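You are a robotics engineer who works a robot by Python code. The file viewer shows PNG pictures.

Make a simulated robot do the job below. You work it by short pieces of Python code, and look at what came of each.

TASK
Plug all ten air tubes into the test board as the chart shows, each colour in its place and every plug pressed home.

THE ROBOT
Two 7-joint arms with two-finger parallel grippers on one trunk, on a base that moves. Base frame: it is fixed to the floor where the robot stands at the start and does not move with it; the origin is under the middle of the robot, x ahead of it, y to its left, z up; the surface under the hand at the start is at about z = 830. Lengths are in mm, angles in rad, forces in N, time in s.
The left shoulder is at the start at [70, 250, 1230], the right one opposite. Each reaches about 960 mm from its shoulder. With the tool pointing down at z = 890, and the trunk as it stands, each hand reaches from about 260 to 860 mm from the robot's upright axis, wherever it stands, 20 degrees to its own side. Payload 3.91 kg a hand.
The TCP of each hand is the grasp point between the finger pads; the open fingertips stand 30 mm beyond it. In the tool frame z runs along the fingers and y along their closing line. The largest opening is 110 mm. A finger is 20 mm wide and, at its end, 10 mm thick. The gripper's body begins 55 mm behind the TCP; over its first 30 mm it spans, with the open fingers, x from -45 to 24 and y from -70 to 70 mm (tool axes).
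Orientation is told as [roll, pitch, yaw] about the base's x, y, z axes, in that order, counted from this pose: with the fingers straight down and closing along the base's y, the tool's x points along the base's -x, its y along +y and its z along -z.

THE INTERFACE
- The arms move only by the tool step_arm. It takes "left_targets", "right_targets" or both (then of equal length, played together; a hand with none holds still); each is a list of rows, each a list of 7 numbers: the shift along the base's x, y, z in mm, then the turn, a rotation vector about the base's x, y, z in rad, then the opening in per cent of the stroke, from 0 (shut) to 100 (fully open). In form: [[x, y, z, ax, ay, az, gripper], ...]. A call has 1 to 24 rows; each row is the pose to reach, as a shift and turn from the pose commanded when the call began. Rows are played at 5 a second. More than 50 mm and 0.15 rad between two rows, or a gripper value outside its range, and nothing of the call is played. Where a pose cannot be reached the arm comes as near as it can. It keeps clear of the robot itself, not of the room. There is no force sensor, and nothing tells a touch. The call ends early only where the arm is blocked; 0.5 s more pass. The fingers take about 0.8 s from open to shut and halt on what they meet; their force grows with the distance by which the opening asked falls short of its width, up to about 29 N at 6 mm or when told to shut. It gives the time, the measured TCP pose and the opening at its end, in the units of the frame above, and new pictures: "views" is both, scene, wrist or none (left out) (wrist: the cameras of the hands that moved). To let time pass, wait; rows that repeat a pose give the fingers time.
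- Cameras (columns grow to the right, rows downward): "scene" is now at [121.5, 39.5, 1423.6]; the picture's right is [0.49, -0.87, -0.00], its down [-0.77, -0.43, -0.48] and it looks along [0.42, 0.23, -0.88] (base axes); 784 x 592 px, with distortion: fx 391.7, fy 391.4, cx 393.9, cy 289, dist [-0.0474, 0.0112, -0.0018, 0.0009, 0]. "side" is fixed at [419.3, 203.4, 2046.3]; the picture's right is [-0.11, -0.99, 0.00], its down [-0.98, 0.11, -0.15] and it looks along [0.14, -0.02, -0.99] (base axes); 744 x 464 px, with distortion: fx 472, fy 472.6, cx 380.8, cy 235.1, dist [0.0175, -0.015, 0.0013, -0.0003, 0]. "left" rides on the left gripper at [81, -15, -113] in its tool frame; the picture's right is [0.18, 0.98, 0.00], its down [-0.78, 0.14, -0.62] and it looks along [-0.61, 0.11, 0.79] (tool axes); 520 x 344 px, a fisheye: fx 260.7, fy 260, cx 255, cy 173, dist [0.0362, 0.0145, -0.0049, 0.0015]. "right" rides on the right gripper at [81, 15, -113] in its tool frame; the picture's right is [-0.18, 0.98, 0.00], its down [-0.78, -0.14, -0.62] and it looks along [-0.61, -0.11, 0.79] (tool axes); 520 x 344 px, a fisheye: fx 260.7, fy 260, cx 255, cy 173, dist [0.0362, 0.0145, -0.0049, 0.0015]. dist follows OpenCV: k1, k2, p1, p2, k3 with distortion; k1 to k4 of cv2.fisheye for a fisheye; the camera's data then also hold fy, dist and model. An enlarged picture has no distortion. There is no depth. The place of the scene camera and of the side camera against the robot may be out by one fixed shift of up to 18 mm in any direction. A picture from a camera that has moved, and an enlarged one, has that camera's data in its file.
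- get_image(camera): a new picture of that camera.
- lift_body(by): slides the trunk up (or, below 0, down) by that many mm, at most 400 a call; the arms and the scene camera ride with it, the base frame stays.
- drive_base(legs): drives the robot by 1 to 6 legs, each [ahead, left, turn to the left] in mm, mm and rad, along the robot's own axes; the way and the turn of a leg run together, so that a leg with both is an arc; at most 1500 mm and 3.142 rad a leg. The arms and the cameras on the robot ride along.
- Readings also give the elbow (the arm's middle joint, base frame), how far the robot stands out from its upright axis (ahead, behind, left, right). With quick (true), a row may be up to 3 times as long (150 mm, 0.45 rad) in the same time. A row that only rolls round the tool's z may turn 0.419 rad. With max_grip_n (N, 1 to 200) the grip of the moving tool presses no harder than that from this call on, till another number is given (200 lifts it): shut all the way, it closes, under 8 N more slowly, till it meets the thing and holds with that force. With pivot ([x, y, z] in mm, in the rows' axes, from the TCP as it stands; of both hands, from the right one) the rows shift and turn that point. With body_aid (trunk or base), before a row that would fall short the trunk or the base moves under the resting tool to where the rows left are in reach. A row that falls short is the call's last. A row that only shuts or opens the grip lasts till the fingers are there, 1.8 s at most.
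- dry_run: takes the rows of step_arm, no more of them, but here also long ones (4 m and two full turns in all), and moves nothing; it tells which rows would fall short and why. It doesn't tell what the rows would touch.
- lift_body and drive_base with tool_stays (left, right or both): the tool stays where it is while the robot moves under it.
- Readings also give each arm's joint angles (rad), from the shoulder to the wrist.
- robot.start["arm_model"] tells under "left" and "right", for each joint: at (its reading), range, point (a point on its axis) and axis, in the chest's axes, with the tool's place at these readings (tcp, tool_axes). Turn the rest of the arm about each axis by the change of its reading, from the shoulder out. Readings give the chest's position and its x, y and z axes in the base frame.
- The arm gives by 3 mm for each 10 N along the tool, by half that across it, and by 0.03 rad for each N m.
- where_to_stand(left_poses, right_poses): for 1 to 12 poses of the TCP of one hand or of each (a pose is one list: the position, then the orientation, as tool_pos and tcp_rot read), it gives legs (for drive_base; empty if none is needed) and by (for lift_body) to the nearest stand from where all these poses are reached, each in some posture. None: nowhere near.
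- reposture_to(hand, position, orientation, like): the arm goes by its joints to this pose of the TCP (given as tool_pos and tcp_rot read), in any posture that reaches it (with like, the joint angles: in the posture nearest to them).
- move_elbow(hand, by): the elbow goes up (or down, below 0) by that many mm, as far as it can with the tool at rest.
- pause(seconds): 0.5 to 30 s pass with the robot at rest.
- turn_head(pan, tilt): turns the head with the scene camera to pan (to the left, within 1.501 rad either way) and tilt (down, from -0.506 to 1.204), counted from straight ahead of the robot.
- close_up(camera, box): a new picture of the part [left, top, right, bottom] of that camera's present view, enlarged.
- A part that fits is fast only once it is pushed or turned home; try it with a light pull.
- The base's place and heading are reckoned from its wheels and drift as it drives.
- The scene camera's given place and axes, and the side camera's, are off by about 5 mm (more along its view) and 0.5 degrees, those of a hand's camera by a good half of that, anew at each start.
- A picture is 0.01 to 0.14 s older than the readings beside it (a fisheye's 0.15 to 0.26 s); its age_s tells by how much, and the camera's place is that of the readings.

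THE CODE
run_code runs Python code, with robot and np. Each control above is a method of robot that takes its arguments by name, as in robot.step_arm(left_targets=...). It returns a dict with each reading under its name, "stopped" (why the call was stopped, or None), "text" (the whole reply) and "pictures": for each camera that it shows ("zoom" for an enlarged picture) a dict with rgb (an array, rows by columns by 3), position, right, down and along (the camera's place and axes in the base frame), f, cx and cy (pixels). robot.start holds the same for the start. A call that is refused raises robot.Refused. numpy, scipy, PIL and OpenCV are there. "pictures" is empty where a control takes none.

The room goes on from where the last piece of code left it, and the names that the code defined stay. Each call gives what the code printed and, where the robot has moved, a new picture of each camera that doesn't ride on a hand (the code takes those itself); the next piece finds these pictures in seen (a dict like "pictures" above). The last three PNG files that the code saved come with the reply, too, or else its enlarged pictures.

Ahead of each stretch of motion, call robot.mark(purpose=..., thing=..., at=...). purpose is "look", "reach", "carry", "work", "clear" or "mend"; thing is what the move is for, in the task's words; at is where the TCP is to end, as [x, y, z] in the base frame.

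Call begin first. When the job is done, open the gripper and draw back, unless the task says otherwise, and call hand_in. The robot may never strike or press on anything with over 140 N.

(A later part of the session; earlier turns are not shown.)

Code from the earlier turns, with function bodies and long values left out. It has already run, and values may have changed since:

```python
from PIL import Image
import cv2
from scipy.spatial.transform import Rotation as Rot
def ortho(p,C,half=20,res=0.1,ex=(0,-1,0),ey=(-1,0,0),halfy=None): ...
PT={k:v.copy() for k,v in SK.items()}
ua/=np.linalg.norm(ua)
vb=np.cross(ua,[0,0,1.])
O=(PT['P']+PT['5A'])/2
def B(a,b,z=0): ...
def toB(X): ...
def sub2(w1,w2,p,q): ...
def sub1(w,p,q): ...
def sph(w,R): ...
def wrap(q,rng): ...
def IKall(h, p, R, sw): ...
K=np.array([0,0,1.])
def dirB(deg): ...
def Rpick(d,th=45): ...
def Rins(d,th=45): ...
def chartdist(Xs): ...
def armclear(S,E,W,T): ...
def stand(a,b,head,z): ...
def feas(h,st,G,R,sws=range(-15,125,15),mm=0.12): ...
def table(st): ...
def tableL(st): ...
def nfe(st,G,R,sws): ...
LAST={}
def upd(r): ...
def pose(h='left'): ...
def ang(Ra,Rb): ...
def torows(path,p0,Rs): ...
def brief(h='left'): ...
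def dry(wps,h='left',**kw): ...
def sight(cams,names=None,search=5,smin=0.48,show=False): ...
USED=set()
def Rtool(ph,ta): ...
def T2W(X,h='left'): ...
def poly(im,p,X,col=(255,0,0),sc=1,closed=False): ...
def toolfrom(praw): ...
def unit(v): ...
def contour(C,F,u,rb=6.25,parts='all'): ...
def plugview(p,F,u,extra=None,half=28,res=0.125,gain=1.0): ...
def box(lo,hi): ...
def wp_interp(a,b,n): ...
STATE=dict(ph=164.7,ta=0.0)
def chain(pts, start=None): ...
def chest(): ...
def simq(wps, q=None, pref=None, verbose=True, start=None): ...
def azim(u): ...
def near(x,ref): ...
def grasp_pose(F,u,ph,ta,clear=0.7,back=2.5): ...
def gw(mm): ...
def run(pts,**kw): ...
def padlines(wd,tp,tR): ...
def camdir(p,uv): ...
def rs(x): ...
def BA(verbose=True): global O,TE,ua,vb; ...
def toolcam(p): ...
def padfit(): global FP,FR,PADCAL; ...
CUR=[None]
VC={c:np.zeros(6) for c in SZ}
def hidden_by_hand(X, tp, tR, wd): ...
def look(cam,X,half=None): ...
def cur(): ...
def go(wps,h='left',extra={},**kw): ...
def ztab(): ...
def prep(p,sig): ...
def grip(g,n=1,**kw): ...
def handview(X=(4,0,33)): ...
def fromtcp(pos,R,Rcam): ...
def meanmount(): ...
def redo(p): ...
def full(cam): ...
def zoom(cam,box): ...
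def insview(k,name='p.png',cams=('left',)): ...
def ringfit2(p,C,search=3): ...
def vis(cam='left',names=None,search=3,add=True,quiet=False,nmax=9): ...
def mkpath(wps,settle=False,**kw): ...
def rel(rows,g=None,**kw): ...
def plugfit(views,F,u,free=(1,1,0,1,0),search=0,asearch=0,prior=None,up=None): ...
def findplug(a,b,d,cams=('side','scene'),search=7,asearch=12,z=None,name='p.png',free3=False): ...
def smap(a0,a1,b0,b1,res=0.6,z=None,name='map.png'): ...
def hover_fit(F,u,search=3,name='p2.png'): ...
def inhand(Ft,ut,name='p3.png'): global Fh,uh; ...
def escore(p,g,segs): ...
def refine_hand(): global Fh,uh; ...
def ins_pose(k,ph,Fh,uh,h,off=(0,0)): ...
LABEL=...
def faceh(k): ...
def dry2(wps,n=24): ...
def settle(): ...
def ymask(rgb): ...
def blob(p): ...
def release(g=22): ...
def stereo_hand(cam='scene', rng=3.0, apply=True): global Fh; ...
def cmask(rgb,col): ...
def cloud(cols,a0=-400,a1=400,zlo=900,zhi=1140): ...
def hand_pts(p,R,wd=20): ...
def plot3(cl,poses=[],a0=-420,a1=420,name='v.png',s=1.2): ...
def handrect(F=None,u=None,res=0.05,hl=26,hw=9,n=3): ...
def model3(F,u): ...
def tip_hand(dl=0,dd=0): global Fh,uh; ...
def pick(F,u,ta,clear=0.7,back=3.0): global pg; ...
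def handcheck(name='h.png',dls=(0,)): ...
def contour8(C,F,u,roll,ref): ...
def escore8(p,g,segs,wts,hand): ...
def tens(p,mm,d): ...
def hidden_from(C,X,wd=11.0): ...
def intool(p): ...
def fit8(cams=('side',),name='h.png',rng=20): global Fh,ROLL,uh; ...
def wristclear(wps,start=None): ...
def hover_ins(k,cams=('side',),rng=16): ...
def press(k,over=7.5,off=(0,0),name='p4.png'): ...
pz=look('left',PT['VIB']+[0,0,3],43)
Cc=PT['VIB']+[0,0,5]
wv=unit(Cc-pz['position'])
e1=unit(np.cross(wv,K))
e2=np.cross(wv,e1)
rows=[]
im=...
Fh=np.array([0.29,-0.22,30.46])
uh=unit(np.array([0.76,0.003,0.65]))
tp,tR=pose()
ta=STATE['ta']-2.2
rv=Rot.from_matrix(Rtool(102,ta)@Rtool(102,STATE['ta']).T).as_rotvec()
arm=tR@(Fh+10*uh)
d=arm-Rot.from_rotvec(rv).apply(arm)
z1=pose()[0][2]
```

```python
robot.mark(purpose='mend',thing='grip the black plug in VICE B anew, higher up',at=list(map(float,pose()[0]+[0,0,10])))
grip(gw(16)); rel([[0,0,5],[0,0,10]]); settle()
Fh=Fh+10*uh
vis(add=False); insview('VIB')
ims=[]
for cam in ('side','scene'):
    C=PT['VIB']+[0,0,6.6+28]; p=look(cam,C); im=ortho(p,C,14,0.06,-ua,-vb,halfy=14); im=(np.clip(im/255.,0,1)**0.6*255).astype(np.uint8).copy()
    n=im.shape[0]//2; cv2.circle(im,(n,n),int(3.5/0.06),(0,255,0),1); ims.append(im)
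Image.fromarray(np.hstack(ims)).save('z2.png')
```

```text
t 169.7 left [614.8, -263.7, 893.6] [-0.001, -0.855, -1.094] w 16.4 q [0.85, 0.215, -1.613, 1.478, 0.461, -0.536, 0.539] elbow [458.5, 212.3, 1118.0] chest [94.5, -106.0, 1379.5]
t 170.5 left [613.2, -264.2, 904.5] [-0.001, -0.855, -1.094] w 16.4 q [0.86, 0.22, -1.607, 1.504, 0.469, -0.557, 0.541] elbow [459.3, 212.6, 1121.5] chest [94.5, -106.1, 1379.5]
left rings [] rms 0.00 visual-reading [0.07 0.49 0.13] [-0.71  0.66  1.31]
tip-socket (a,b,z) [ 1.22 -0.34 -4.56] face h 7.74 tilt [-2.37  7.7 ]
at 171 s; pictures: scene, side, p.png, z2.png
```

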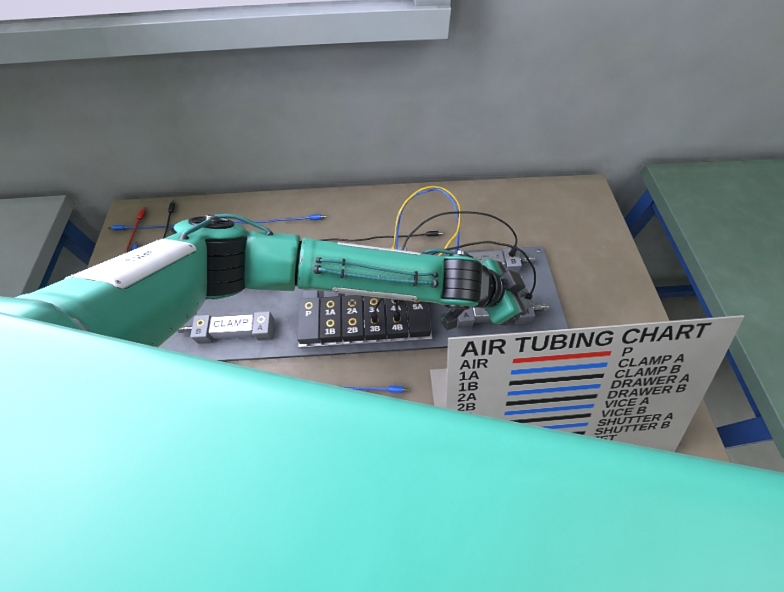

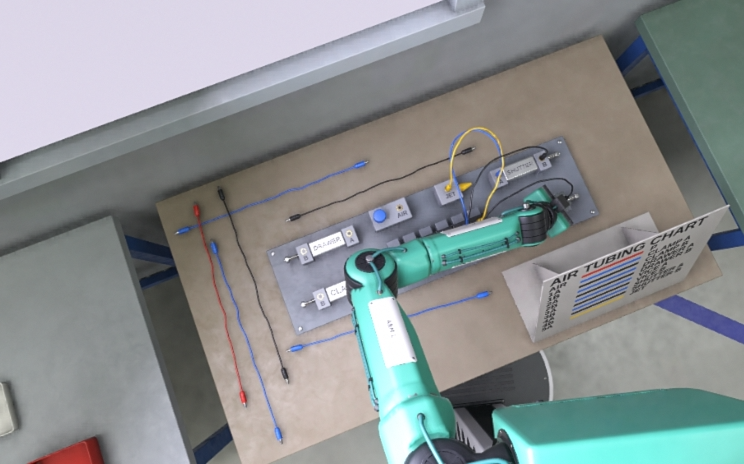

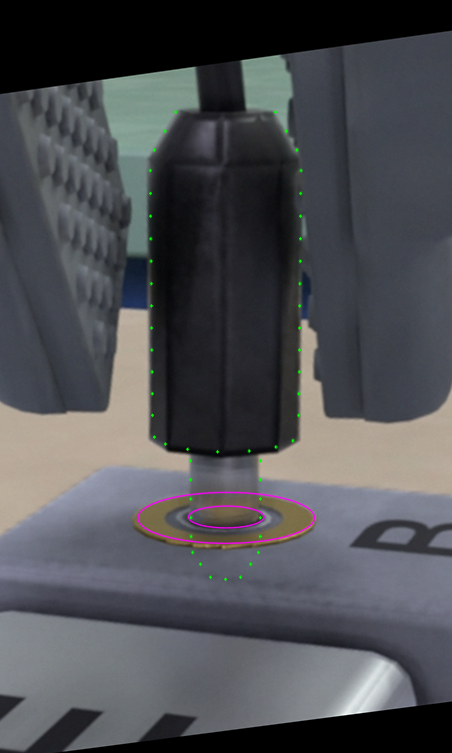

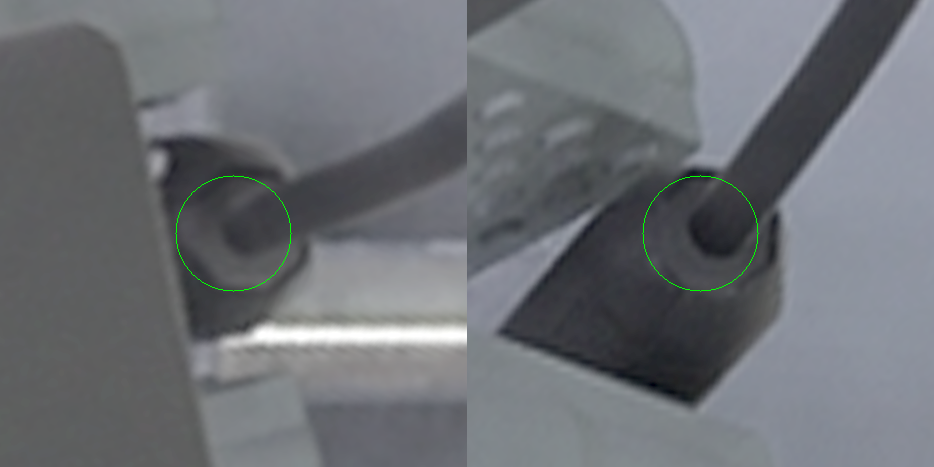

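```python
grip(0)
tp,tR=pose(); Fh=tR.T@(PT['VIB']+[0,0,7.0]-tp); uh=tR.T@(-K); print(Fh,uh,'corner',(Fh-[10,0,30])@uh)
robot.mark(purpose='work',thing='press the plug home in VICE B',at=list(map(float,tp-[0,0,7])))
z0=tp[2]; rel([[0,0,-x] for x in (4,8,11,13.3,14.8)]); print('went down',z0-pose()[0][2])
if z0-pose()[0][2]>5.8:
    robot.mark(purpose='work',thing='light pull on the plug in VICE B',at=list(map(float,pose()[0])))
    z1=pose()[0][2]; rel([[0,0,4.6],[0,0,9],[0,0,10]]); print('rise under pull %.2f'%(pose()[0][2]-z1))
USED.add('VIB'); vis(add=False); insview('VIB','p4.png')
```

```text
t 171.6 left [613.1, -264.3, 904.2] [-0.001, -0.855, -1.094] w 11.5 q [0.862, 0.218, -1.607, 1.504, 0.471, -0.559, 0.541] elbow [459.3, 212.6, 1121.5] chest [94.6, -106.1, 1379.5]
[ 7.82  0.47 37.81] [0.75 0.   0.66] corner 3.477001463528683
t 172.8 left [614.9, -264.9, 897.8] [-0.004, -0.875, -1.095] w 11.5 q [0.843, 0.216, -1.604, 1.478, 0.457, -0.52, 0.532] elbow [455.7, 213.5, 1114.9] chest [93.5, -104.5, 1379.7]
went down 6.400000000000091
t 174.3 left [614.9, -265.3, 900.2] [-0.005, -0.856, -1.091] w 11.5 q [0.853, 0.218, -1.607, 1.494, 0.471, -0.548, 0.531] elbow [456.4, 212.6, 1116.7] chest [96.2, -105.9, 1378.9]
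rise under pull 2.40
left rings [] rms 0.00 visual-reading [-0.17  0.34  0.05] [-0.33  1.04 -0.7 ]
tip-socket (a,b,z) [-1.14  1.23 -9.23] face h 3.07 tilt [-2.91 -2.43]
at 174 s; pictures: scene, side, p4.png
```

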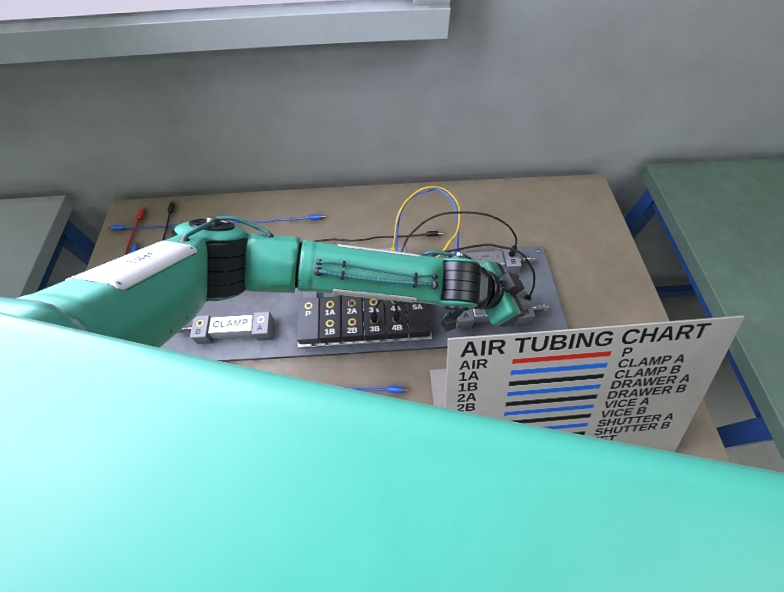

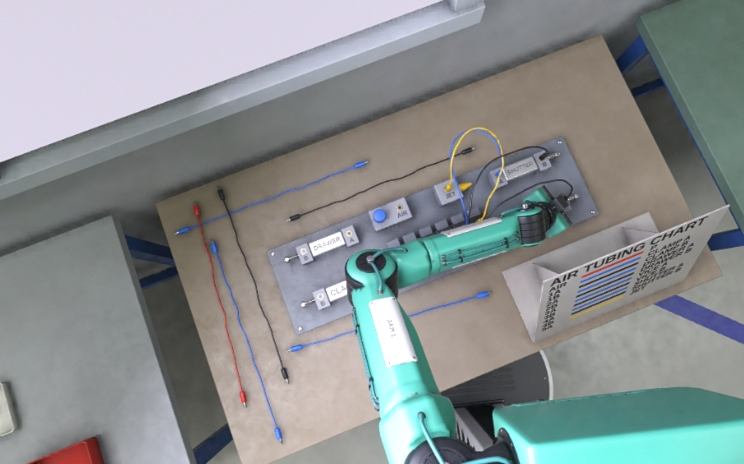

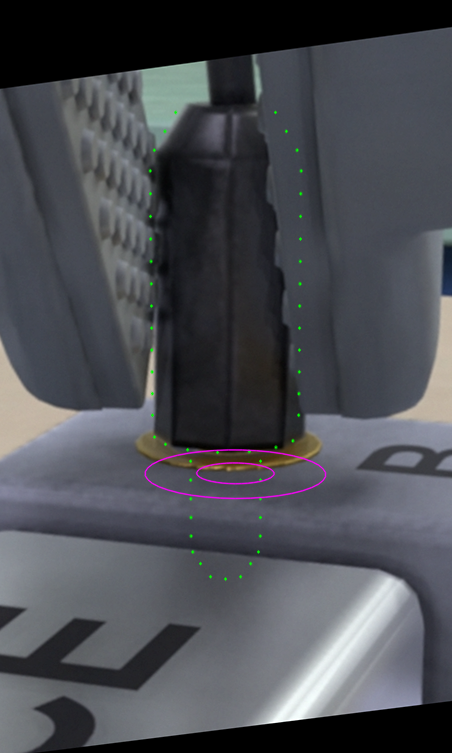

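```python
p=full('left'); print({k:v for k,v in p.items() if k!='rgb'})
vis(add=False); insview('VIB','p4.png')
pz=look('left',PT['VIB']+[0,0,3],43); Cc=PT['VIB']+[0,0,5]; wv=unit(Cc-pz['position']); e1=unit(np.cross(wv,K)); e2=np.cross(wv,e1)
im=ortho(pz,Cc,12,0.04,e1,e2,halfy=12); im=(np.clip(im/255.,0,1)**0.6*255).astype(np.uint8); Image.fromarray(im).save('z1.png')
```

```text
{'position': array([ 538.17, -149.11,  913.14]), 'right': array([ 0.82,  0.55, -0.14]), 'down': array([0.15, 0.03, 0.99]), 'along': array([ 0.55, -0.83, -0.06]), 'f': 260.7, 'cx': 255.0, 'cy': 173.0, 'fy': 260.0, 'dist': array([ 0.04,  0.01, -0.  ,  0.  ]), 'model': 'fisheye', 'age_s': 0.189}
left rings [] rms 0.00 visual-reading [-0.17  0.34  0.05] [-0.33  1.04 -0.7 ]
tip-socket (a,b,z) [-1.14  1.23 -9.23] face h 3.07 tilt [-2.91 -2.43]
at 174 s; pictures: p4.png, z1.png
```

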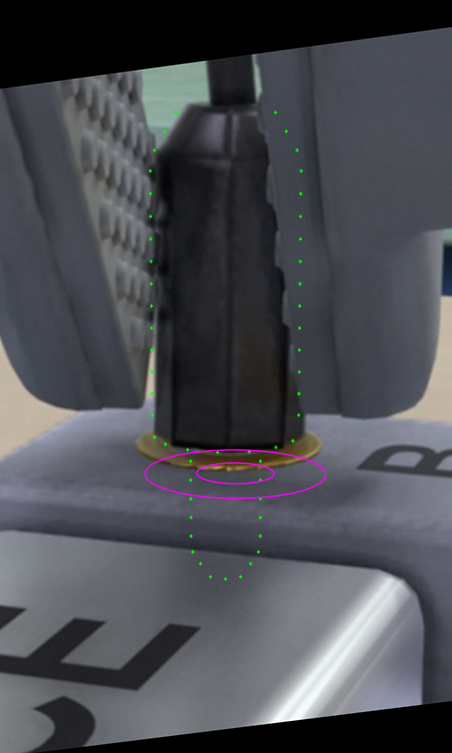

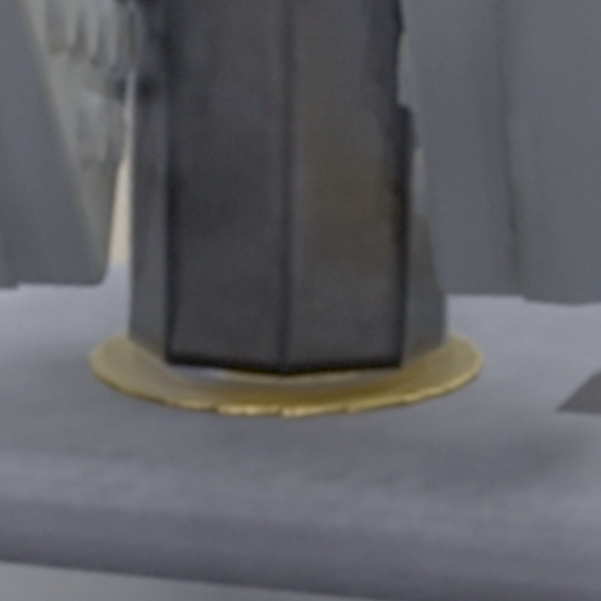

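```python
settle(); brief()
vis(add=False); insview('VIB','p4.png')
def gapview(ks,name='z1.png'):
    ims=[]
    for k in ks:
        pz=look('left',PT[k]+[0,0,3],43)
        if pz is None: continue
        Cc=PT[k]+[0,0,4]; wv=unit(Cc-pz['position']); e1=unit(np.cross(wv,K)); e2=np.cross(wv,e1)
        im=ortho(pz,Cc,12,0.04,e1,e2,halfy=12); ims.append((np.clip(im/255.,0,1)**0.6*255).astype(np.uint8))
    Image.fromarray(np.hstack(ims)).save(name)
gapview(['VIB','SHB'])
```

```text
t 174.8 left [614.9, -265.3, 900.6] [-0.005, -0.856, -1.091] w 11.5 q [0.853, 0.218, -1.607, 1.494, 0.471, -0.546, 0.531] elbow [456.4, 212.6, 1116.7] chest [96.0, -105.8, 1379.0]
left rings [] rms 0.00 visual-reading [-0.17  0.34  0.11] [-0.76  0.96 -0.69]
tip-socket (a,b,z) [-1.16  1.23 -8.76] face h 3.54 tilt [-2.83 -2.85]
at 175 s; pictures: scene, side, p4.png, z1.png
```

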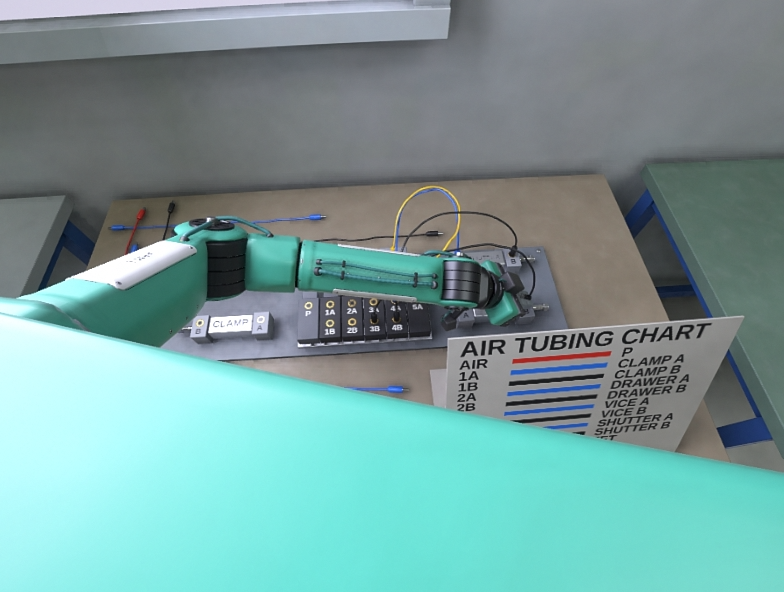

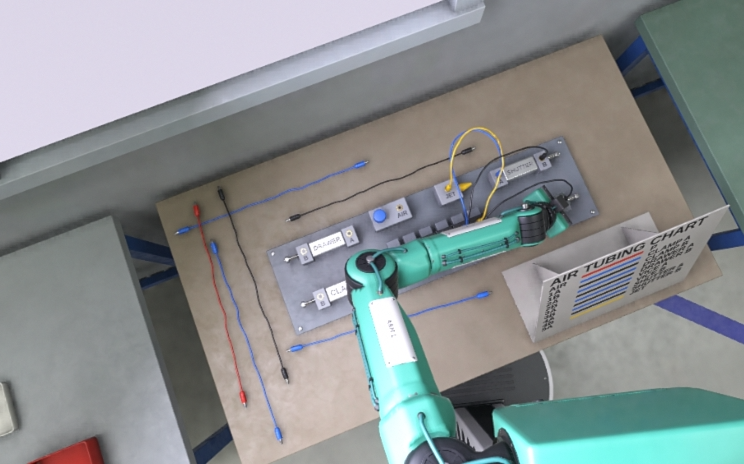

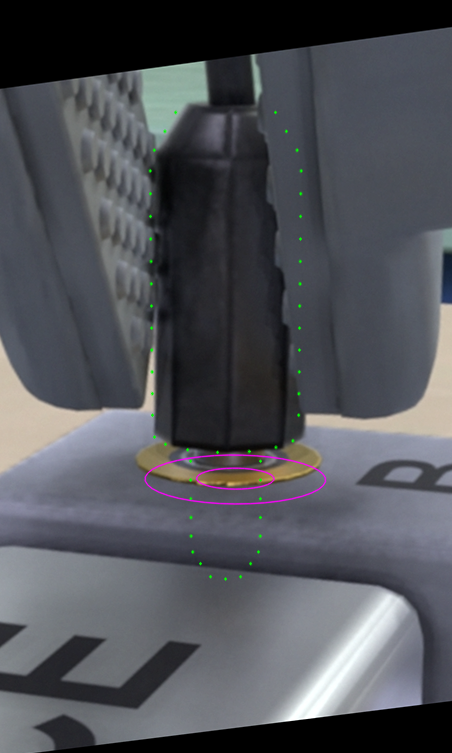

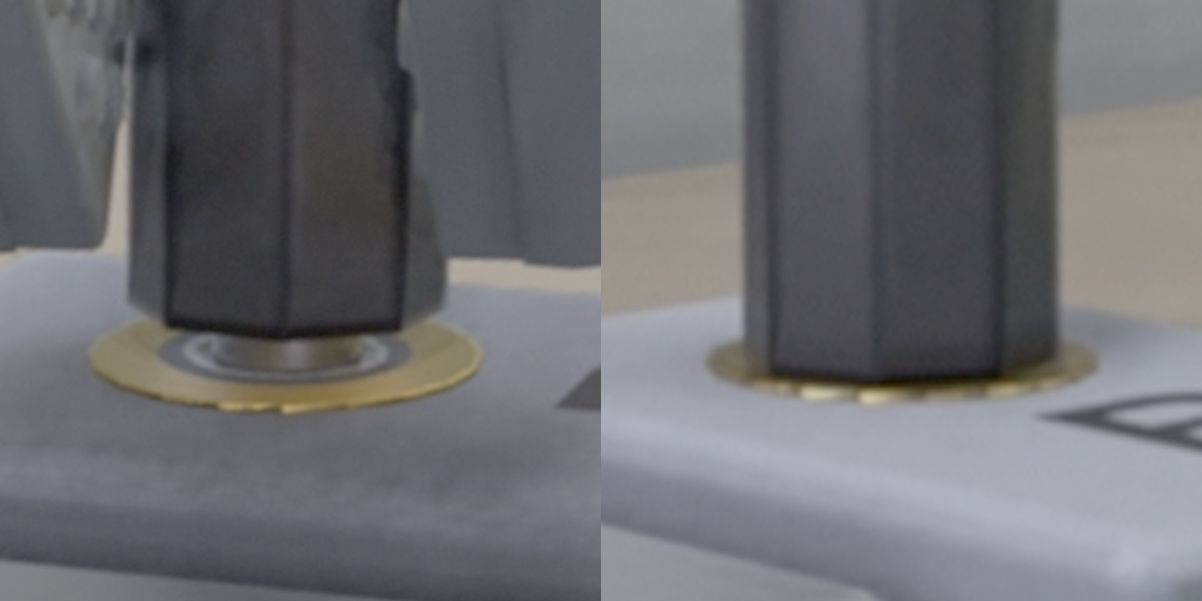

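```python
USED.discard('VIB')
robot.mark(purpose='mend',thing='lift the black plug clear of VICE B',at=list(map(float,pose()[0]+[0,0,15])))
rel([[0,0,4],[0,0,10],[0,0,15.5]]); settle()
print(Fh,uh)
hover_ins('VIB',cams=('side','scene'),rng=8)
```

```text
t 176.4 left [615.2, -264.0, 915.9] [-0.004, -0.862, -1.091] w 11.4 q [0.867, 0.229, -1.597, 1.531, 0.48, -0.574, 0.534] elbow [461.1, 218.7, 1122.3] chest [95.1, -106.9, 1379.0]
[ 7.82  0.47 37.81] [0.75 0.   0.66]
left rings ['VIB'] rms 0.11 visual-reading [-1.44 -0.22 -0.8 ] [ 0.83  1.51 -1.32]
cands [(np.float64(0.615), np.float64(-0.0), np.float64(-2.6)), (np.float64(0.615), np.float64(0.0), np.float64(-2.7)), (np.float64(0.611), np.float64(0.0), np.float64(-2.4)), (np.float64(0.608), np.float64(-0.0), np.float64(-2.7)), (np.float64(0.607), np.float64(-0.0), np.float64(-2.8))]
side depth best 0.00 score 0.43 [0.37 0.39 0.4  0.42 0.43 0.42 0.42 0.41 0.38]
scene depth best -0.75 score 0.49 [0.37 0.4  0.44 0.49 0.47 0.43 0.38 0.36 0.34]
along -0.01 pitch -2.6 roll 46 lat -0.53 yaw 1.3 depth -0.25 corner behind face 3.1
tip-socket (a,b,z) [ 0.98 -0.26  5.9 ] face h 18.19 tilt [-1.63 43.65]
at 177 s; pictures: scene, side, h.png, p.png
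```

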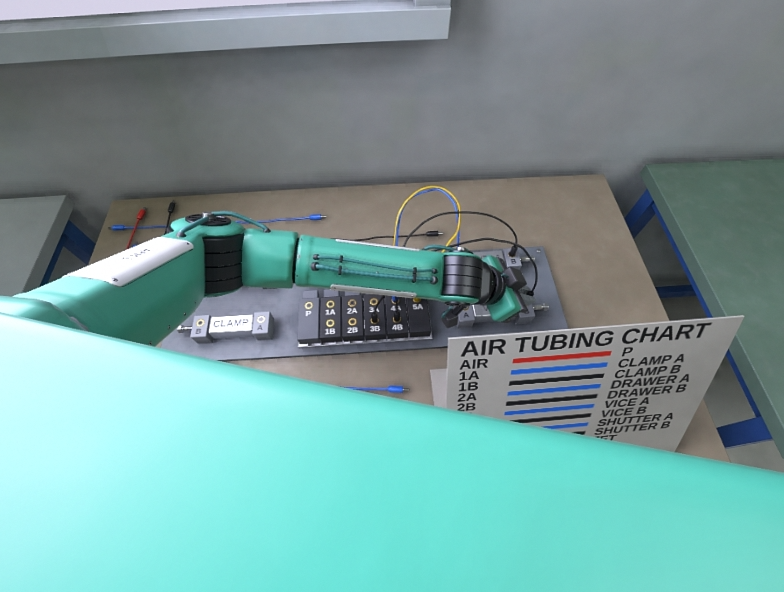

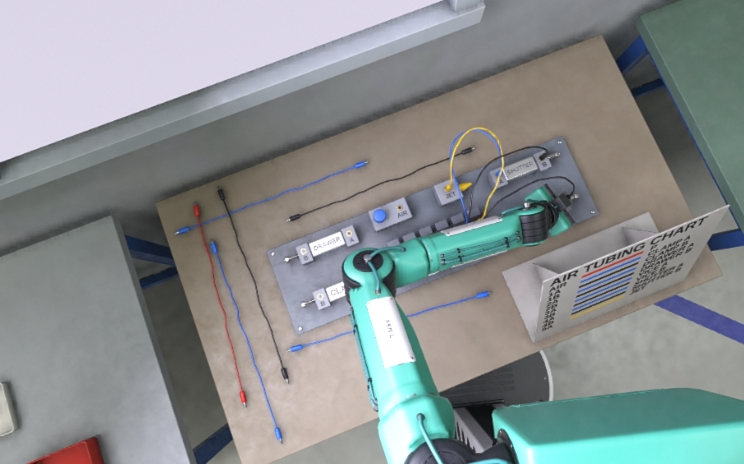

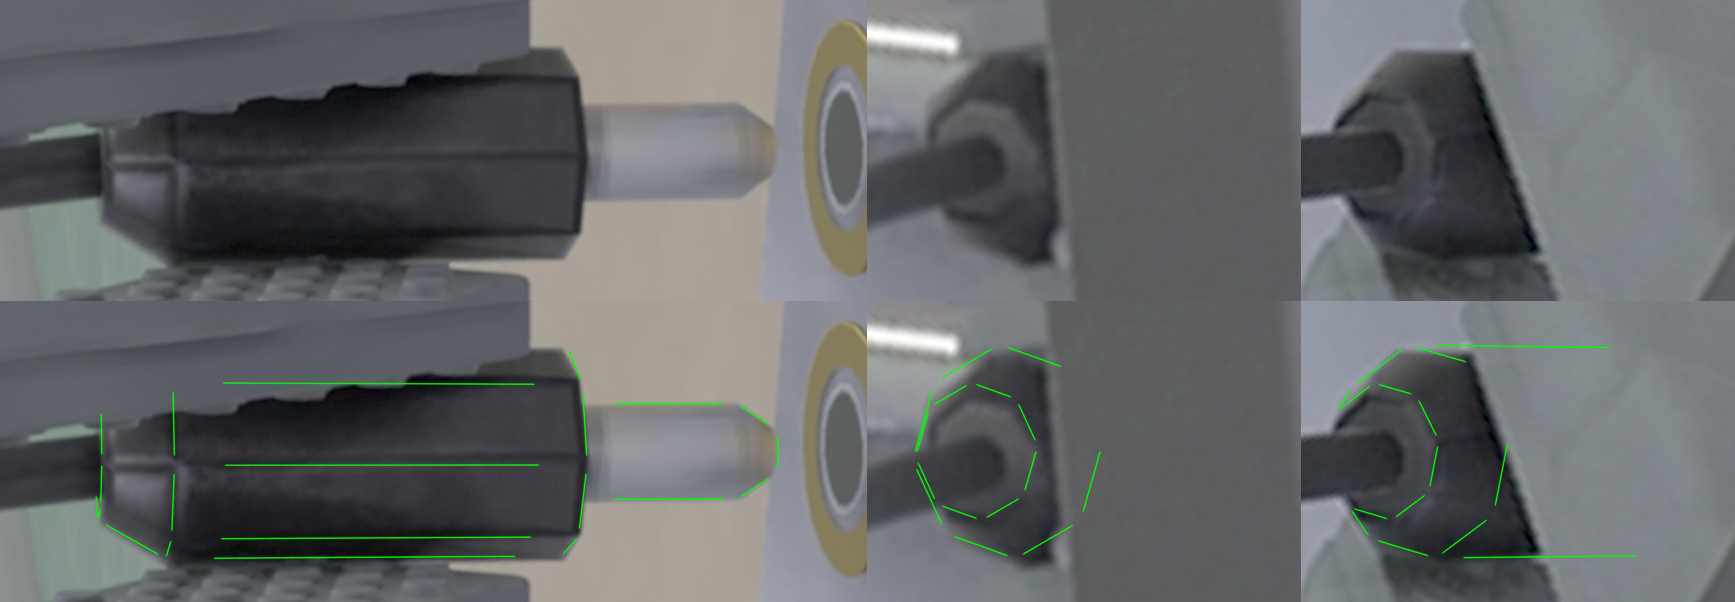

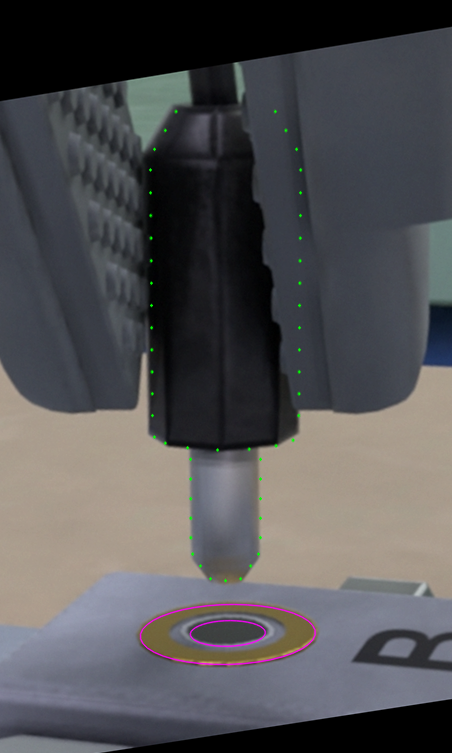

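```python
uh=unit(np.array([0.757,0.012,0.653])); Fh=np.array([7.75,0.05,37.35]); insview('VIB')
tp,tR=cur(); h0=faceh('VIB'); z0=pose()[0][2]; d=0.25*vb
robot.mark(purpose='work',thing='press the plug home in VICE B',at=list(map(float,pose()[0]-[0,0,h0])))
rel([d+[0,0,x-h0] for x in (14,10,6.5)]); h1=h0+pose()[0][2]-z0; print('h',h0,'->',h1)
```

```text
tip-socket (a,b,z) [-0.14  0.11  6.18] face h 18.48 tilt [8.21 2.48]
t 177.9 left [614.5, -264.7, 906.2] [0.0, -0.865, -1.093] w 11.8 q [0.852, 0.222, -1.597, 1.504, 0.469, -0.55, 0.527] elbow [457.0, 212.9, 1119.4] chest [94.6, -106.5, 1379.1]
h 18.477496553697165 -> 8.67749655369721
at 178 s; pictures: scene, side, p.png
```

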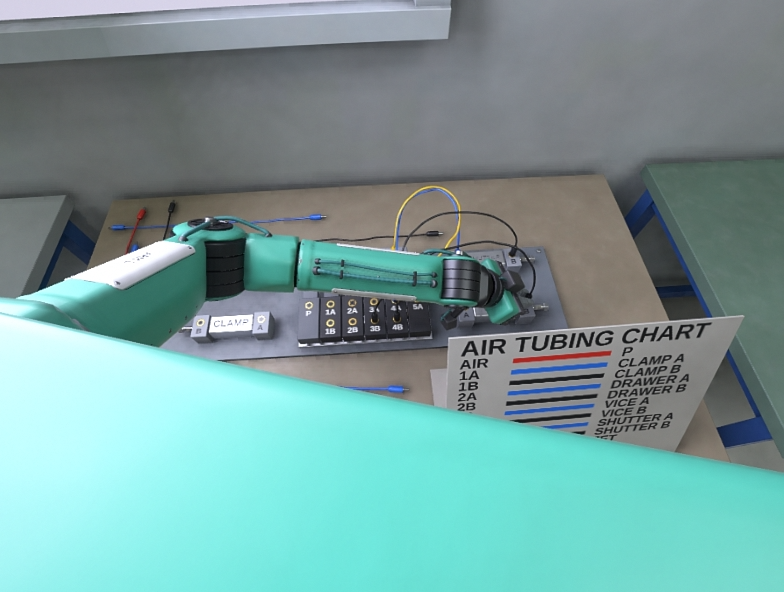

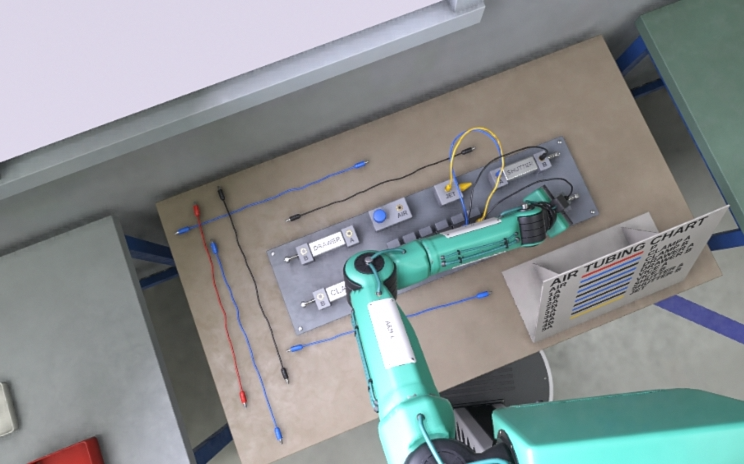

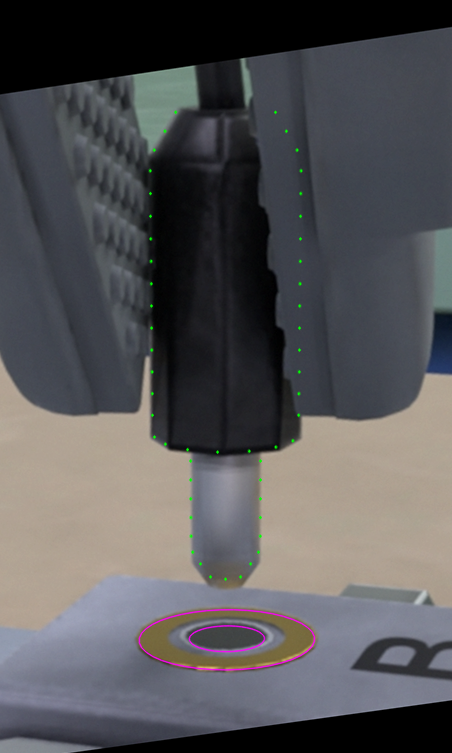

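```python
rel([[0,0,x-6.5] for x in (2,-2.5,-6.5,-8.5)]); h2=h0+pose()[0][2]-z0; print('h',h2)
if h2<1.8:
    robot.mark(purpose='work',thing='light pull on the plug in VICE B',at=list(map(float,pose()[0])))
    z1=pose()[0][2]; rel([[0,0,5],[0,0,10],[0,0,11.2]]); print('rise under pull %.2f'%(pose()[0][2]-z1))
settle(); brief(); USED.add('VIB'); vis(add=False); insview('VIB','p4.png'); gapview(['VIB','SHB'])
```

```text
t 178.8 left [613.0, -263.8, 897.7] [-0.002, -0.879, -1.093] w 11.8 q [0.834, 0.218, -1.593, 1.478, 0.454, -0.52, 0.522] elbow [457.1, 212.7, 1115.5] chest [92.8, -105.5, 1379.2]
h 0.1774965536972104
t 179.5 left [614.7, -263.4, 897.3] [-0.004, -0.86, -1.094] w 11.8 q [0.843, 0.218, -1.597, 1.489, 0.468, -0.543, 0.52] elbow [454.7, 213.2, 1115.1] chest [94.8, -107.4, 1379.6]
rise under pull -0.40
t 180.0 left [614.7, -263.5, 897.5] [-0.003, -0.857, -1.092] w 11.8 q [0.845, 0.216, -1.599, 1.489, 0.471, -0.546, 0.52] elbow [456.7, 211.2, 1118.6] chest [95.0, -107.2, 1379.8]
left rings ['VIA'] rms 0.09 visual-reading [-0.83 -0.72 -0.35] [-0.5   1.89  0.22]
tip-socket (a,b,z) [  0.07   0.31 -11.96] face h 0.34 tilt [6.1 5.9]
at 180 s; pictures: scene, side, p4.png, z1.png
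```

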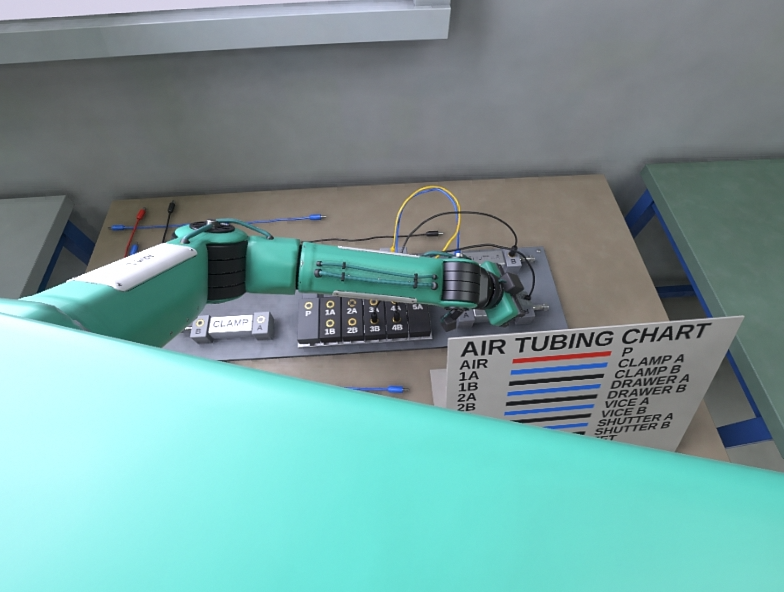

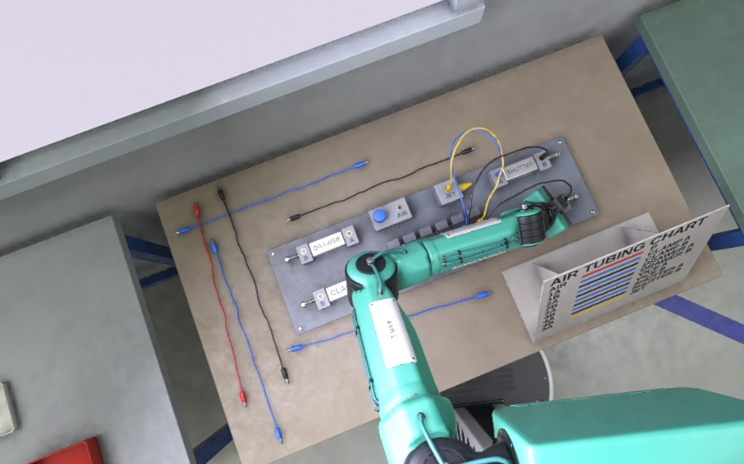

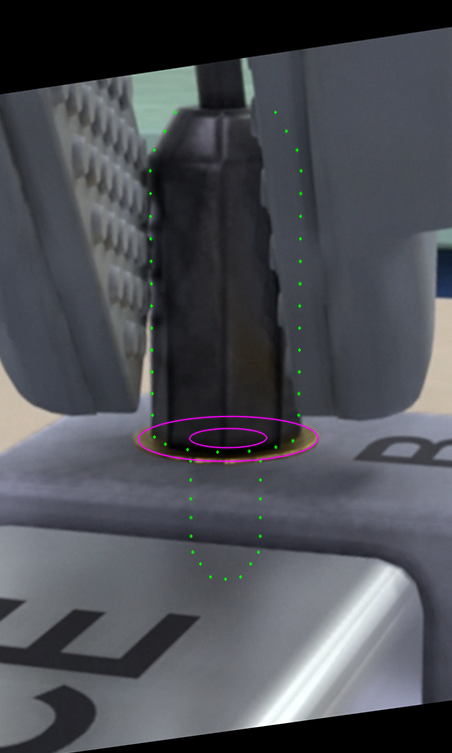

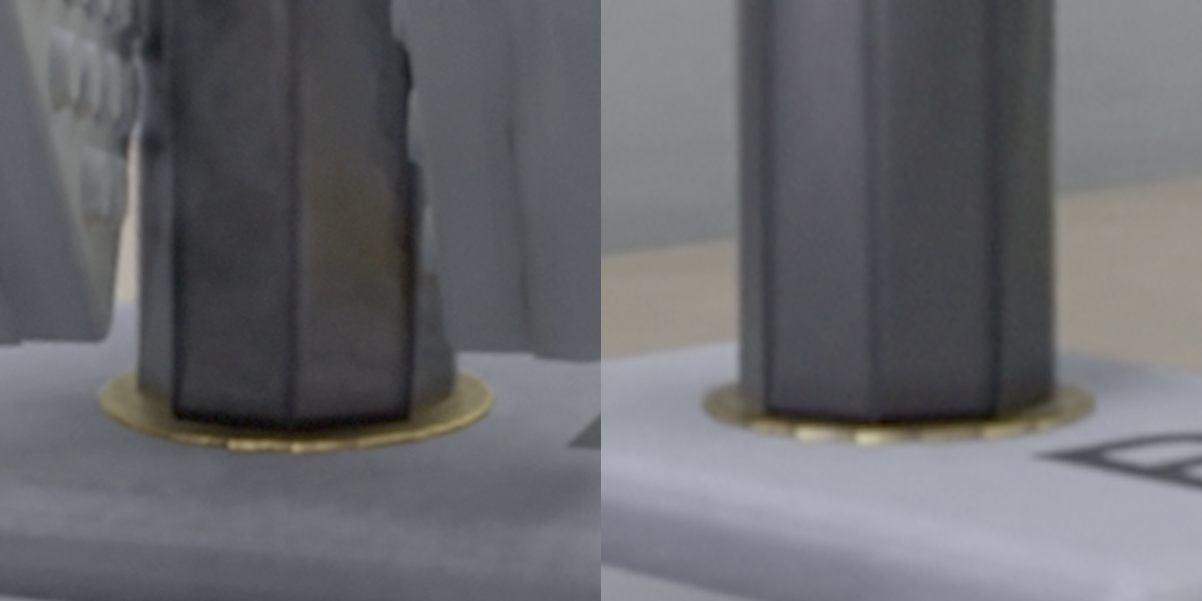

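```python
def finish(k,h0,z0,hc,over=8.0,name='p4.png'):
    # from commanded face height hc: press home, then light pull
    r=rel([[0,0,x-hc] for x in (2,-2.5,-over+1.8,-over)]); USED.add(k); hn=h0+pose()[0][2]-z0; print('face height by reading %.2f'%hn)
    if hn>1.6 or hn<-1.8: settle(); vis(add=False); insview(k,name); return False
    robot.mark(purpose='work',thing='light pull on the plug in '+LABEL.get(k,k),at=list(map(float,pose()[0])))
    z1=pose()[0][2]; rel([[0,0,over*0.6],[0,0,over+1.8],[0,0,over+2.8],[0,0,over+2.8]]); print('rise under pull %.2f'%(pose()[0][2]-z1))
    vis(add=False); insview(k,name); return pose()[0][2]-z1<1.3
def press(k,over=8.0,bias=0.3,name='p4.png'):
    global H0,Z0
    tp,tR=cur(); ta=-np.degrees(np.arctan2(uh[0],uh[2])); R=Rtool(STATE['ph'],ta); rv=Rot.from_matrix(R@tR.T).as_rotvec()
    if np.linalg.norm(rv)<0.025: R=tR; rv=np.zeros(3)
    else: STATE['ta']=ta
    tip=Fh+11*uh; h=float((tp+tR@tip-PT[k])[2])+11; d=PT[k]-bias*dirB(STATE['ph'])-R@tip-tp
    lat=np.linalg.norm((PT[k]-tp-tR@tip)[:2]); Z0=pose()[0][2]; H0=-(d[2]-11)
    robot.mark(purpose='work',thing='press the plug home in '+LABEL.get(k,k),at=list(map(float,tp+d-[0,0,11])))
    hs=([max(h-1,min(h,15.5)),14.5,13] if lat>1.3 or rv.any() else [min(h-1.0,14)])+[10,7]
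    upd(robot.step_arm(left_targets=[[*map(float,d+[0,0,x-11]),*map(float,rv),0.] for x in hs])); CUR[0]=None; VC['left']=np.zeros(6); brief()
    h1=H0+pose()[0][2]-Z0; print('lead-in face height %.2f'%h1)
    if h1>10.0: settle(); vis(add=False); insview(k,name); return False
    return finish(k,H0,Z0,7,over,name)
F,u=findplug(-68,-173,-96,cams=('side','scene'))
F[2]=ztab()+6; php=near(azim(u),264); tap=55
pg=grasp_pose(F,u,php,tap,back=3); print(toB(pg),php)
tp,tR=pose(); r0=(tp-38*tR[:,2]+[0,0,6],STATE['ph'],STATE['ta'],gw(22))
def rolled(Ra,Rb,f,sgn):
    # tool axis by shortest swing, rest as a roll about the tool's z in the given sense
    ax=np.cross(Ra[:,2],Rb[:,2]); an=np.arctan2(np.linalg.norm(ax),Ra[:,2]@Rb[:,2]); sw=unit(ax)*an
    Rm=Rot.from_rotvec(sw).as_matrix()@Ra; ro=np.arctan2(Rb[:,0]@Rm[:,1],Rb[:,0]@Rm[:,0])
    if ro*sgn<0: ro+=sgn*2*np.pi
    return Rot.from_rotvec(sw*f).as_matrix()@Ra@Rot.from_rotvec([0,0,ro*f]).as_matrix()
Ra=Rtool(102,-45); Rb=Rtool(php,tap)
for sgn in (-1,1):
    w=[(r0[0],tR,gw(22)),(B(-180,-55,1005),Ra,gw(24)),(B(-80,-100,1020),rolled(Ra,Rb,0.15,sgn),gw(24)),(B(-35,-150,990),rolled(Ra,Rb,0.45,sgn),gw(24)),(B(-35,-170,950),rolled(Ra,Rb,0.75,sgn),gw(24)),(pg+[0,0,60],Rb,gw(24)),(pg+[0,0,22],Rb,gw(24))]
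    print(sgn,'camera side at mid',toB(O+rolled(Ra,Rb,0.5,sgn)[:,0])[:2]); q1,_,_=simq(w); wristclear(w)
    for phi in (245,255):
        t=np.radians(35); uh1=np.array([np.sin(t),0,np.cos(t)]); Fh1=Rb.T@(F-pg)
        hv,tah=ins_pose('VIA',phi,Fh1,uh1,17); st=(pg,php,tap,0)
        pl2=[(pg+[0,0,45],php,tap-4,0),(B(-70,-110,975),php-3,25,0),(B(-150,-65,985),phi+3,-10,0),(hv+[0,0,42],phi,tah,0),(hv,phi,tah,0)]
        w2=chain(pl2,start=st); print(phi,toB(hv),tah); simq(w2,q=q1,start=(pg,Rb)); wristclear(w2,start=(pg,Rb))
```

```text
plug [ -67.74 -173.19  826.55] above table 6.0 dir -95.8 pitch 0.0 score 0.61
[ -34.6  -169.84  846.65] 264.2283075396968
-1 camera side at mid [-0.05 -1.  ]
sim q [ 0.07  0.78 -1.02  1.96  1.15 -0.49  2.29] margins [1.22 0.66 0.97 0.21 1.72 1.21 0.61] worst 0.0 elbow [ 458.36 -258.95 1087.15]
chart clearance 16 (4, array([-147.68,  -69.55, 1009.85]))
245 [-222.36  -34.44  916.8 ] -35.0
sim q [ 0.99 -0.17 -1.67  1.13  0.83 -1.92  2.77] margins [1.21 0.23 0.9  0.36 1.78 0.   0.21] worst 3.5 elbow [  37.45  -69.11 1165.05]
chart clearance 19 (3, array([-129.64,  -76.45,  982.46]))
255 [-223.55  -31.15  916.8 ] -35.0
sim q [ 0.98 -0.19 -1.62  1.04  0.88 -1.94  2.87] margins [1.21 0.21 0.95 0.36 1.78 0.   0.09] worst 11.6 elbow [  29.84  -74.27 1164.22]
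chart clearance 17 (3, array([-127.78,  -77.5 ,  982.22]))
1 camera side at mid [0.05 1.  ]
sim q [ 0.91  0.79 -2.09  1.96 -0.75 -0.18 -1.67] margins [1.8  0.66 0.35 0.21 2.11 1.24 1.32] worst 0.0 elbow [ 408.59  -70.04 1194.6 ]
chart clearance 21 (4, array([-161.5 ,  -63.57, 1007.11]))
245 [-222.36  -34.44  916.8 ] -35.0
sim q [ 1.34 -0.3  -2.21  1.13  1.46 -1.56 -3.  ] margins [1.03 0.1  0.   0.36 1.27 0.43 0.  ] worst 52.5 elbow [ -18.87  -44.42 1283.7 ]
chart clearance 19 (3, array([-129.64,  -76.45,  982.46]))
255 [-223.55  -31.15  916.8 ] -35.0
sim q [ 1.3  -0.29 -2.16  1.04  1.51 -1.61 -3.  ] margins [1.06 0.11 0.   0.36 1.22 0.38 0.  ] worst 37.2 elbow [ -16.4   -46.76 1271.26]
chart clearance 17 (3, array([-127.78,  -77.5 ,  982.22]))
at 180 s; pictures: p.png
```

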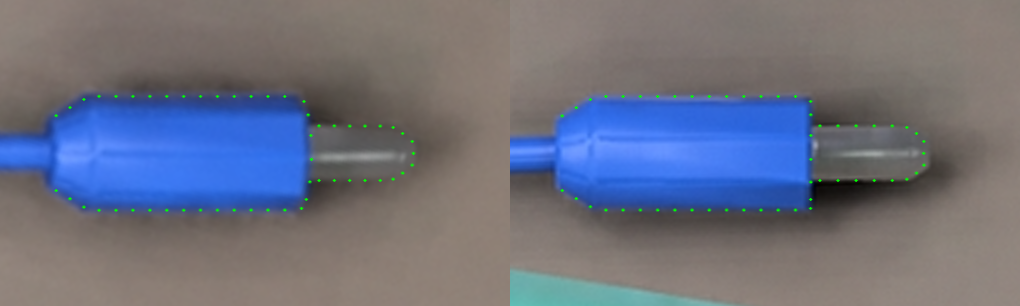

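```python
BOX=[((-45,24),(-70,70),(-85,-55)),((-10,10),(-22,22),(-20,30)),((-14,14),(-32,32),(-55,-20)),((62,104),(-38,4),(-140,-100)),((20,70),(-30,10),(-135,-100)),((-45,45),(-45,45),(-190,-85))]
def handdist(X,p,R):
    L=(np.atleast_2d(X)-p)@R; out=[]
    for bx in BOX:
        bx=np.array(bx,float); out.append(np.linalg.norm(np.maximum(0,np.maximum(bx[:,0]-L,L-bx[:,1])),axis=1))
    return np.array(out)
def postclear(p,R,skip=(),hz=50,extra=()):
    res=[]
    for k in list(USED)+list(extra):
        if k in skip: continue
        X=PT[k]+np.arange(0,hz+1,5)[:,None]*K; r=np.where(np.arange(0,hz+1,5)<=28,6.5,2); d=handdist(X,p,R)-r
        res.append((round(float(d.min())),k,int(np.unravel_index(d.argmin(),d.shape)[0])))
    X=B(115,108,890)+20*np.array([[np.cos(t),np.sin(t),0] for t in np.arange(0,6.3,0.5)]); res.append((round(float(handdist(X,p,R).min())),'knob',0))
    return sorted(res)[:3]
def nomhand(tap):
    R=Rtool(0,tap); F_=B(0,0,ztab()+6); p=grasp_pose(F_,dirB(0),0,tap,back=3); return R.T@(F_-p),R.T@dirB(0)
Ra=Rtool(102,-45)
for tap in (45,55,62):
    Rb=Rtool(php,tap); pg=grasp_pose(F,u,php,tap,back=3); Fh1,uh1=nomhand(tap); q1=np.array([0.07,0.78,-1.02,1.96,1.15,-0.49,2.29])
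    q1,_,_=simq([(pg,Rb,0)],q=q1,start=(pg+[0,0,20],Rb),verbose=False)
    for phi in (125,140,160,180,200,220,240):
        hv,tah=ins_pose('VIA',phi,Fh1,uh1,17); R=Rtool(phi,tah)
        pl2=[(pg+[0,0,45],php,tap-4,0),(B(-70,-110,975),php+(phi-php)*0.3,25,0),(B(-150,-65,985),php+(phi-php)*0.7,-10,0),(hv+[0,0,42],phi,tah,0),(hv,phi,tah,0)]
        q,mm,wo=simq(chain(pl2,start=(pg,php,tap,0)),q=q1,start=(pg,Rb),verbose=False)
        pts=np.array([[0,0,-190],[0,0,-130],[84,-19,-125],[0,57,-85],[0,-57,-85]])@R.T+hv+[0,0,10]; cd=(chartdist(pts)-np.array([62,45,24,32,32])).min()
        print(tap,phi,'q',np.round(q,2),'mm %.2f worst %.0f chart %.0f'%(mm.min(),wo,cd),postclear(hv-[0,0,17],R))
```

```text
45 125 q [ 1.    0.41 -1.86  1.84  0.09 -0.9   1.33] mm 0.37 worst 0 chart 21 [(14, '5A', 0), (23, '4B', 5), (33, '4A', 0)]
45 140 q [ 1.04  0.3  -1.95  1.83  0.07 -1.16  1.63] mm 0.37 worst 0 chart -16 [(30, '4B', 0), (34, '5A', 0), (52, '4A', 0)]
45 160 q [ 1.12  0.13 -2.05  1.76  0.21 -1.44  1.98] mm 0.35 worst 0 chart -45 [(54, '4B', 0), (58, '5A', 0), (79, '4A', 0)]
45 180 q [ 1.19 -0.05 -2.12  1.63  0.48 -1.6   2.31] mm 0.31 worst 0 chart -53 [(69, '5A', 1), (76, 'VIB', 0), (81, '4B', 0)]
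45 200 q [ 1.22 -0.17 -2.14  1.46  0.76 -1.69  2.54] mm 0.23 worst 0 chart -45 [(51, 'VIB', 0), (71, '5A', 1), (103, '4B', 0)]
45 220 q [ 1.15 -0.23 -2.03  1.26  0.89 -1.81  2.66] mm 0.12 worst 0 chart -21 [(22, 'VIB', 0), (76, '5A', 1), (96, 'SHA', 1)]
45 240 q [ 1.07 -0.27 -1.89  1.03  0.94 -1.93  2.77] mm 0.00 worst 4 chart 16 [(19, 'VIB', 5), (83, '5A', 1), (92, 'SHA', 1)]
55 125 q [ 1.05  0.37 -1.83  1.81  0.38 -0.97  1.17] mm 0.40 worst 0 chart 19 [(18, '5A', 0), (38, '4B', 5), (42, '4A', 0)]
55 140 q [ 1.07  0.29 -1.88  1.81  0.33 -1.15  1.48] mm 0.39 worst 0 chart -9 [(34, '5A', 0), (40, '4B', 0), (53, '4A', 0)]
55 160 q [ 1.11  0.16 -1.94  1.75  0.39 -1.37  1.84] mm 0.37 worst 0 chart -32 [(55, '4B', 0), (55, '5A', 0), (78, '4A', 0)]
55 180 q [ 1.16  0.03 -1.99  1.65  0.56 -1.53  2.17] mm 0.33 worst 0 chart -39 [(69, '5A', 1), (72, 'VIB', 0), (80, '4B', 0)]
55 200 q [ 1.19 -0.08 -2.01  1.51  0.77 -1.62  2.44] mm 0.28 worst 0 chart -32 [(51, 'VIB', 0), (71, '5A', 1), (96, '4B', 0)]
55 220 q [ 1.14 -0.13 -1.92  1.34  0.88 -1.74  2.61] mm 0.16 worst 0 chart -10 [(27, 'VIB', 0), (76, '5A', 1), (96, 'SHA', 1)]
55 240 q [ 1.   -0.16 -1.7   1.17  0.82 -1.9   2.73] mm 0.00 worst 0 chart 25 [(30, 'VIB', 5), (83, '5A', 1), (92, 'SHA', 1)]
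62 125 q [ 1.1   0.33 -1.84  1.78  0.57 -1.01  1.09] mm 0.46 worst 0 chart 28 [(22, '5A', 0), (49, '4A', 0), (50, '4B', 5)]
62 140 q [ 1.1   0.27 -1.86  1.77  0.52 -1.16  1.39] mm 0.44 worst 0 chart 8 [(35, '5A', 0), (48, '4B', 0), (56, '4A', 0)]
62 160 q [ 1.12  0.17 -1.89  1.73  0.54 -1.34  1.76] mm 0.40 worst 0 chart -11 [(53, '5A', 0), (57, '4B', 0), (78, '4A', 0)]
62 180 q [ 1.14  0.08 -1.91  1.64  0.65 -1.48  2.08] mm 0.37 worst 0 chart -17 [(66, '5A', 0), (70, 'VIB', 0), (79, '4B', 0)]
62 200 q [ 1.16 -0.01 -1.92  1.52  0.8  -1.57  2.36] mm 0.30 worst 0 chart -11 [(52, 'VIB', 0), (71, '5A', 1), (91, '4B', 0)]
62 220 q [ 1.12 -0.06 -1.84  1.39  0.88 -1.68  2.57] mm 0.18 worst 0 chart 8 [(33, 'VIB', 0), (76, '5A', 1), (96, 'SHA', 1)]
62 240 q [ 0.97 -0.09 -1.61  1.25  0.79 -1.85  2.7 ] mm 0.03 worst 0 chart 36 [(40, 'VIB', 5), (83, '5A', 1), (88, 'SHA', 0)]
at 180 s; pictures: none, as the robot has not moved
```

```python
tap=60; Rb=Rtool(php,tap); pg=grasp_pose(F,u,php,tap,back=3.5); Ra=Rtool(102,-47)
tp,tR=pose()
def mkw(r0): return [(r0,tR,gw(22)),(B(-185,-45,1005),Ra,gw(24)),(B(-70,-85,1025),rolled(Ra,Rb,0.13,-1),gw(24)),(B(-25,-145,995),rolled(Ra,Rb,0.45,-1),gw(24)),(B(-30,-168,950),rolled(Ra,Rb,0.77,-1),gw(24)),(pg+[0,0,60],Rb,gw(24)),(pg+[0,0,22],Rb,gw(24))]
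w=mkw(tp-38*tR[:,2]+[0,0,6]); simq(w); wristclear(w); t=dry2(w); print(t)
if 'every row' in t:
    r0=release(22); w=mkw(r0[0])
    robot.mark(purpose='reach',thing='right plug of the front blue tube',at=list(map(float,pg)))
    ok=go(w,settle=True); print(ok)
    if ok: STATE['ph'],STATE['ta']=php,tap
    F2,u2,s=hover_fit(F,u,search=4)
    smap(-430,470,-330,260,0.8)
```

```text
sim q [ 0.13  0.81 -1.12  1.92  1.41 -0.36  2.07] margins [1.28 0.66 0.97 0.22 1.45 1.27 0.78] worst 0.0 elbow [ 463.27 -241.98 1097.98]
chart clearance 27 (4, array([-155.23,  -55.46, 1009.89]))
every row is in reach
t 180.8 left [614.2, -264.3, 900.7] [0.002, -0.856, -1.098] w 22.0 q [0.846, 0.218, -1.597, 1.492, 0.469, -0.55, 0.518] elbow [456.4, 215.4, 1116.4] chest [94.5, -107.0, 1380.0]
err [-0.52 -0.91  0.09] [ 1.92  1.85 -2.17]
t 187.2 left [407.9, -41.3, 867.0] [0.003, 1.045, 1.737] w 24.1 q [0.124, 0.806, -1.114, 1.925, 1.381, -0.37, 2.087] elbow [205.2, 424.2, 1095.6] chest [93.4, -105.0, 1380.2]
True
left rings ['2B'] rms 0.06 visual-reading [-0.59  0.9   0.12] [0.99 0.82 0.34]
hand cam plug [ -67.83 -173.73  826.55] dir -96.1 score 0.61 moved [-0.5  -0.22  0.  ]
at 187 s; pictures: scene, side, p2.png, map.png
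```

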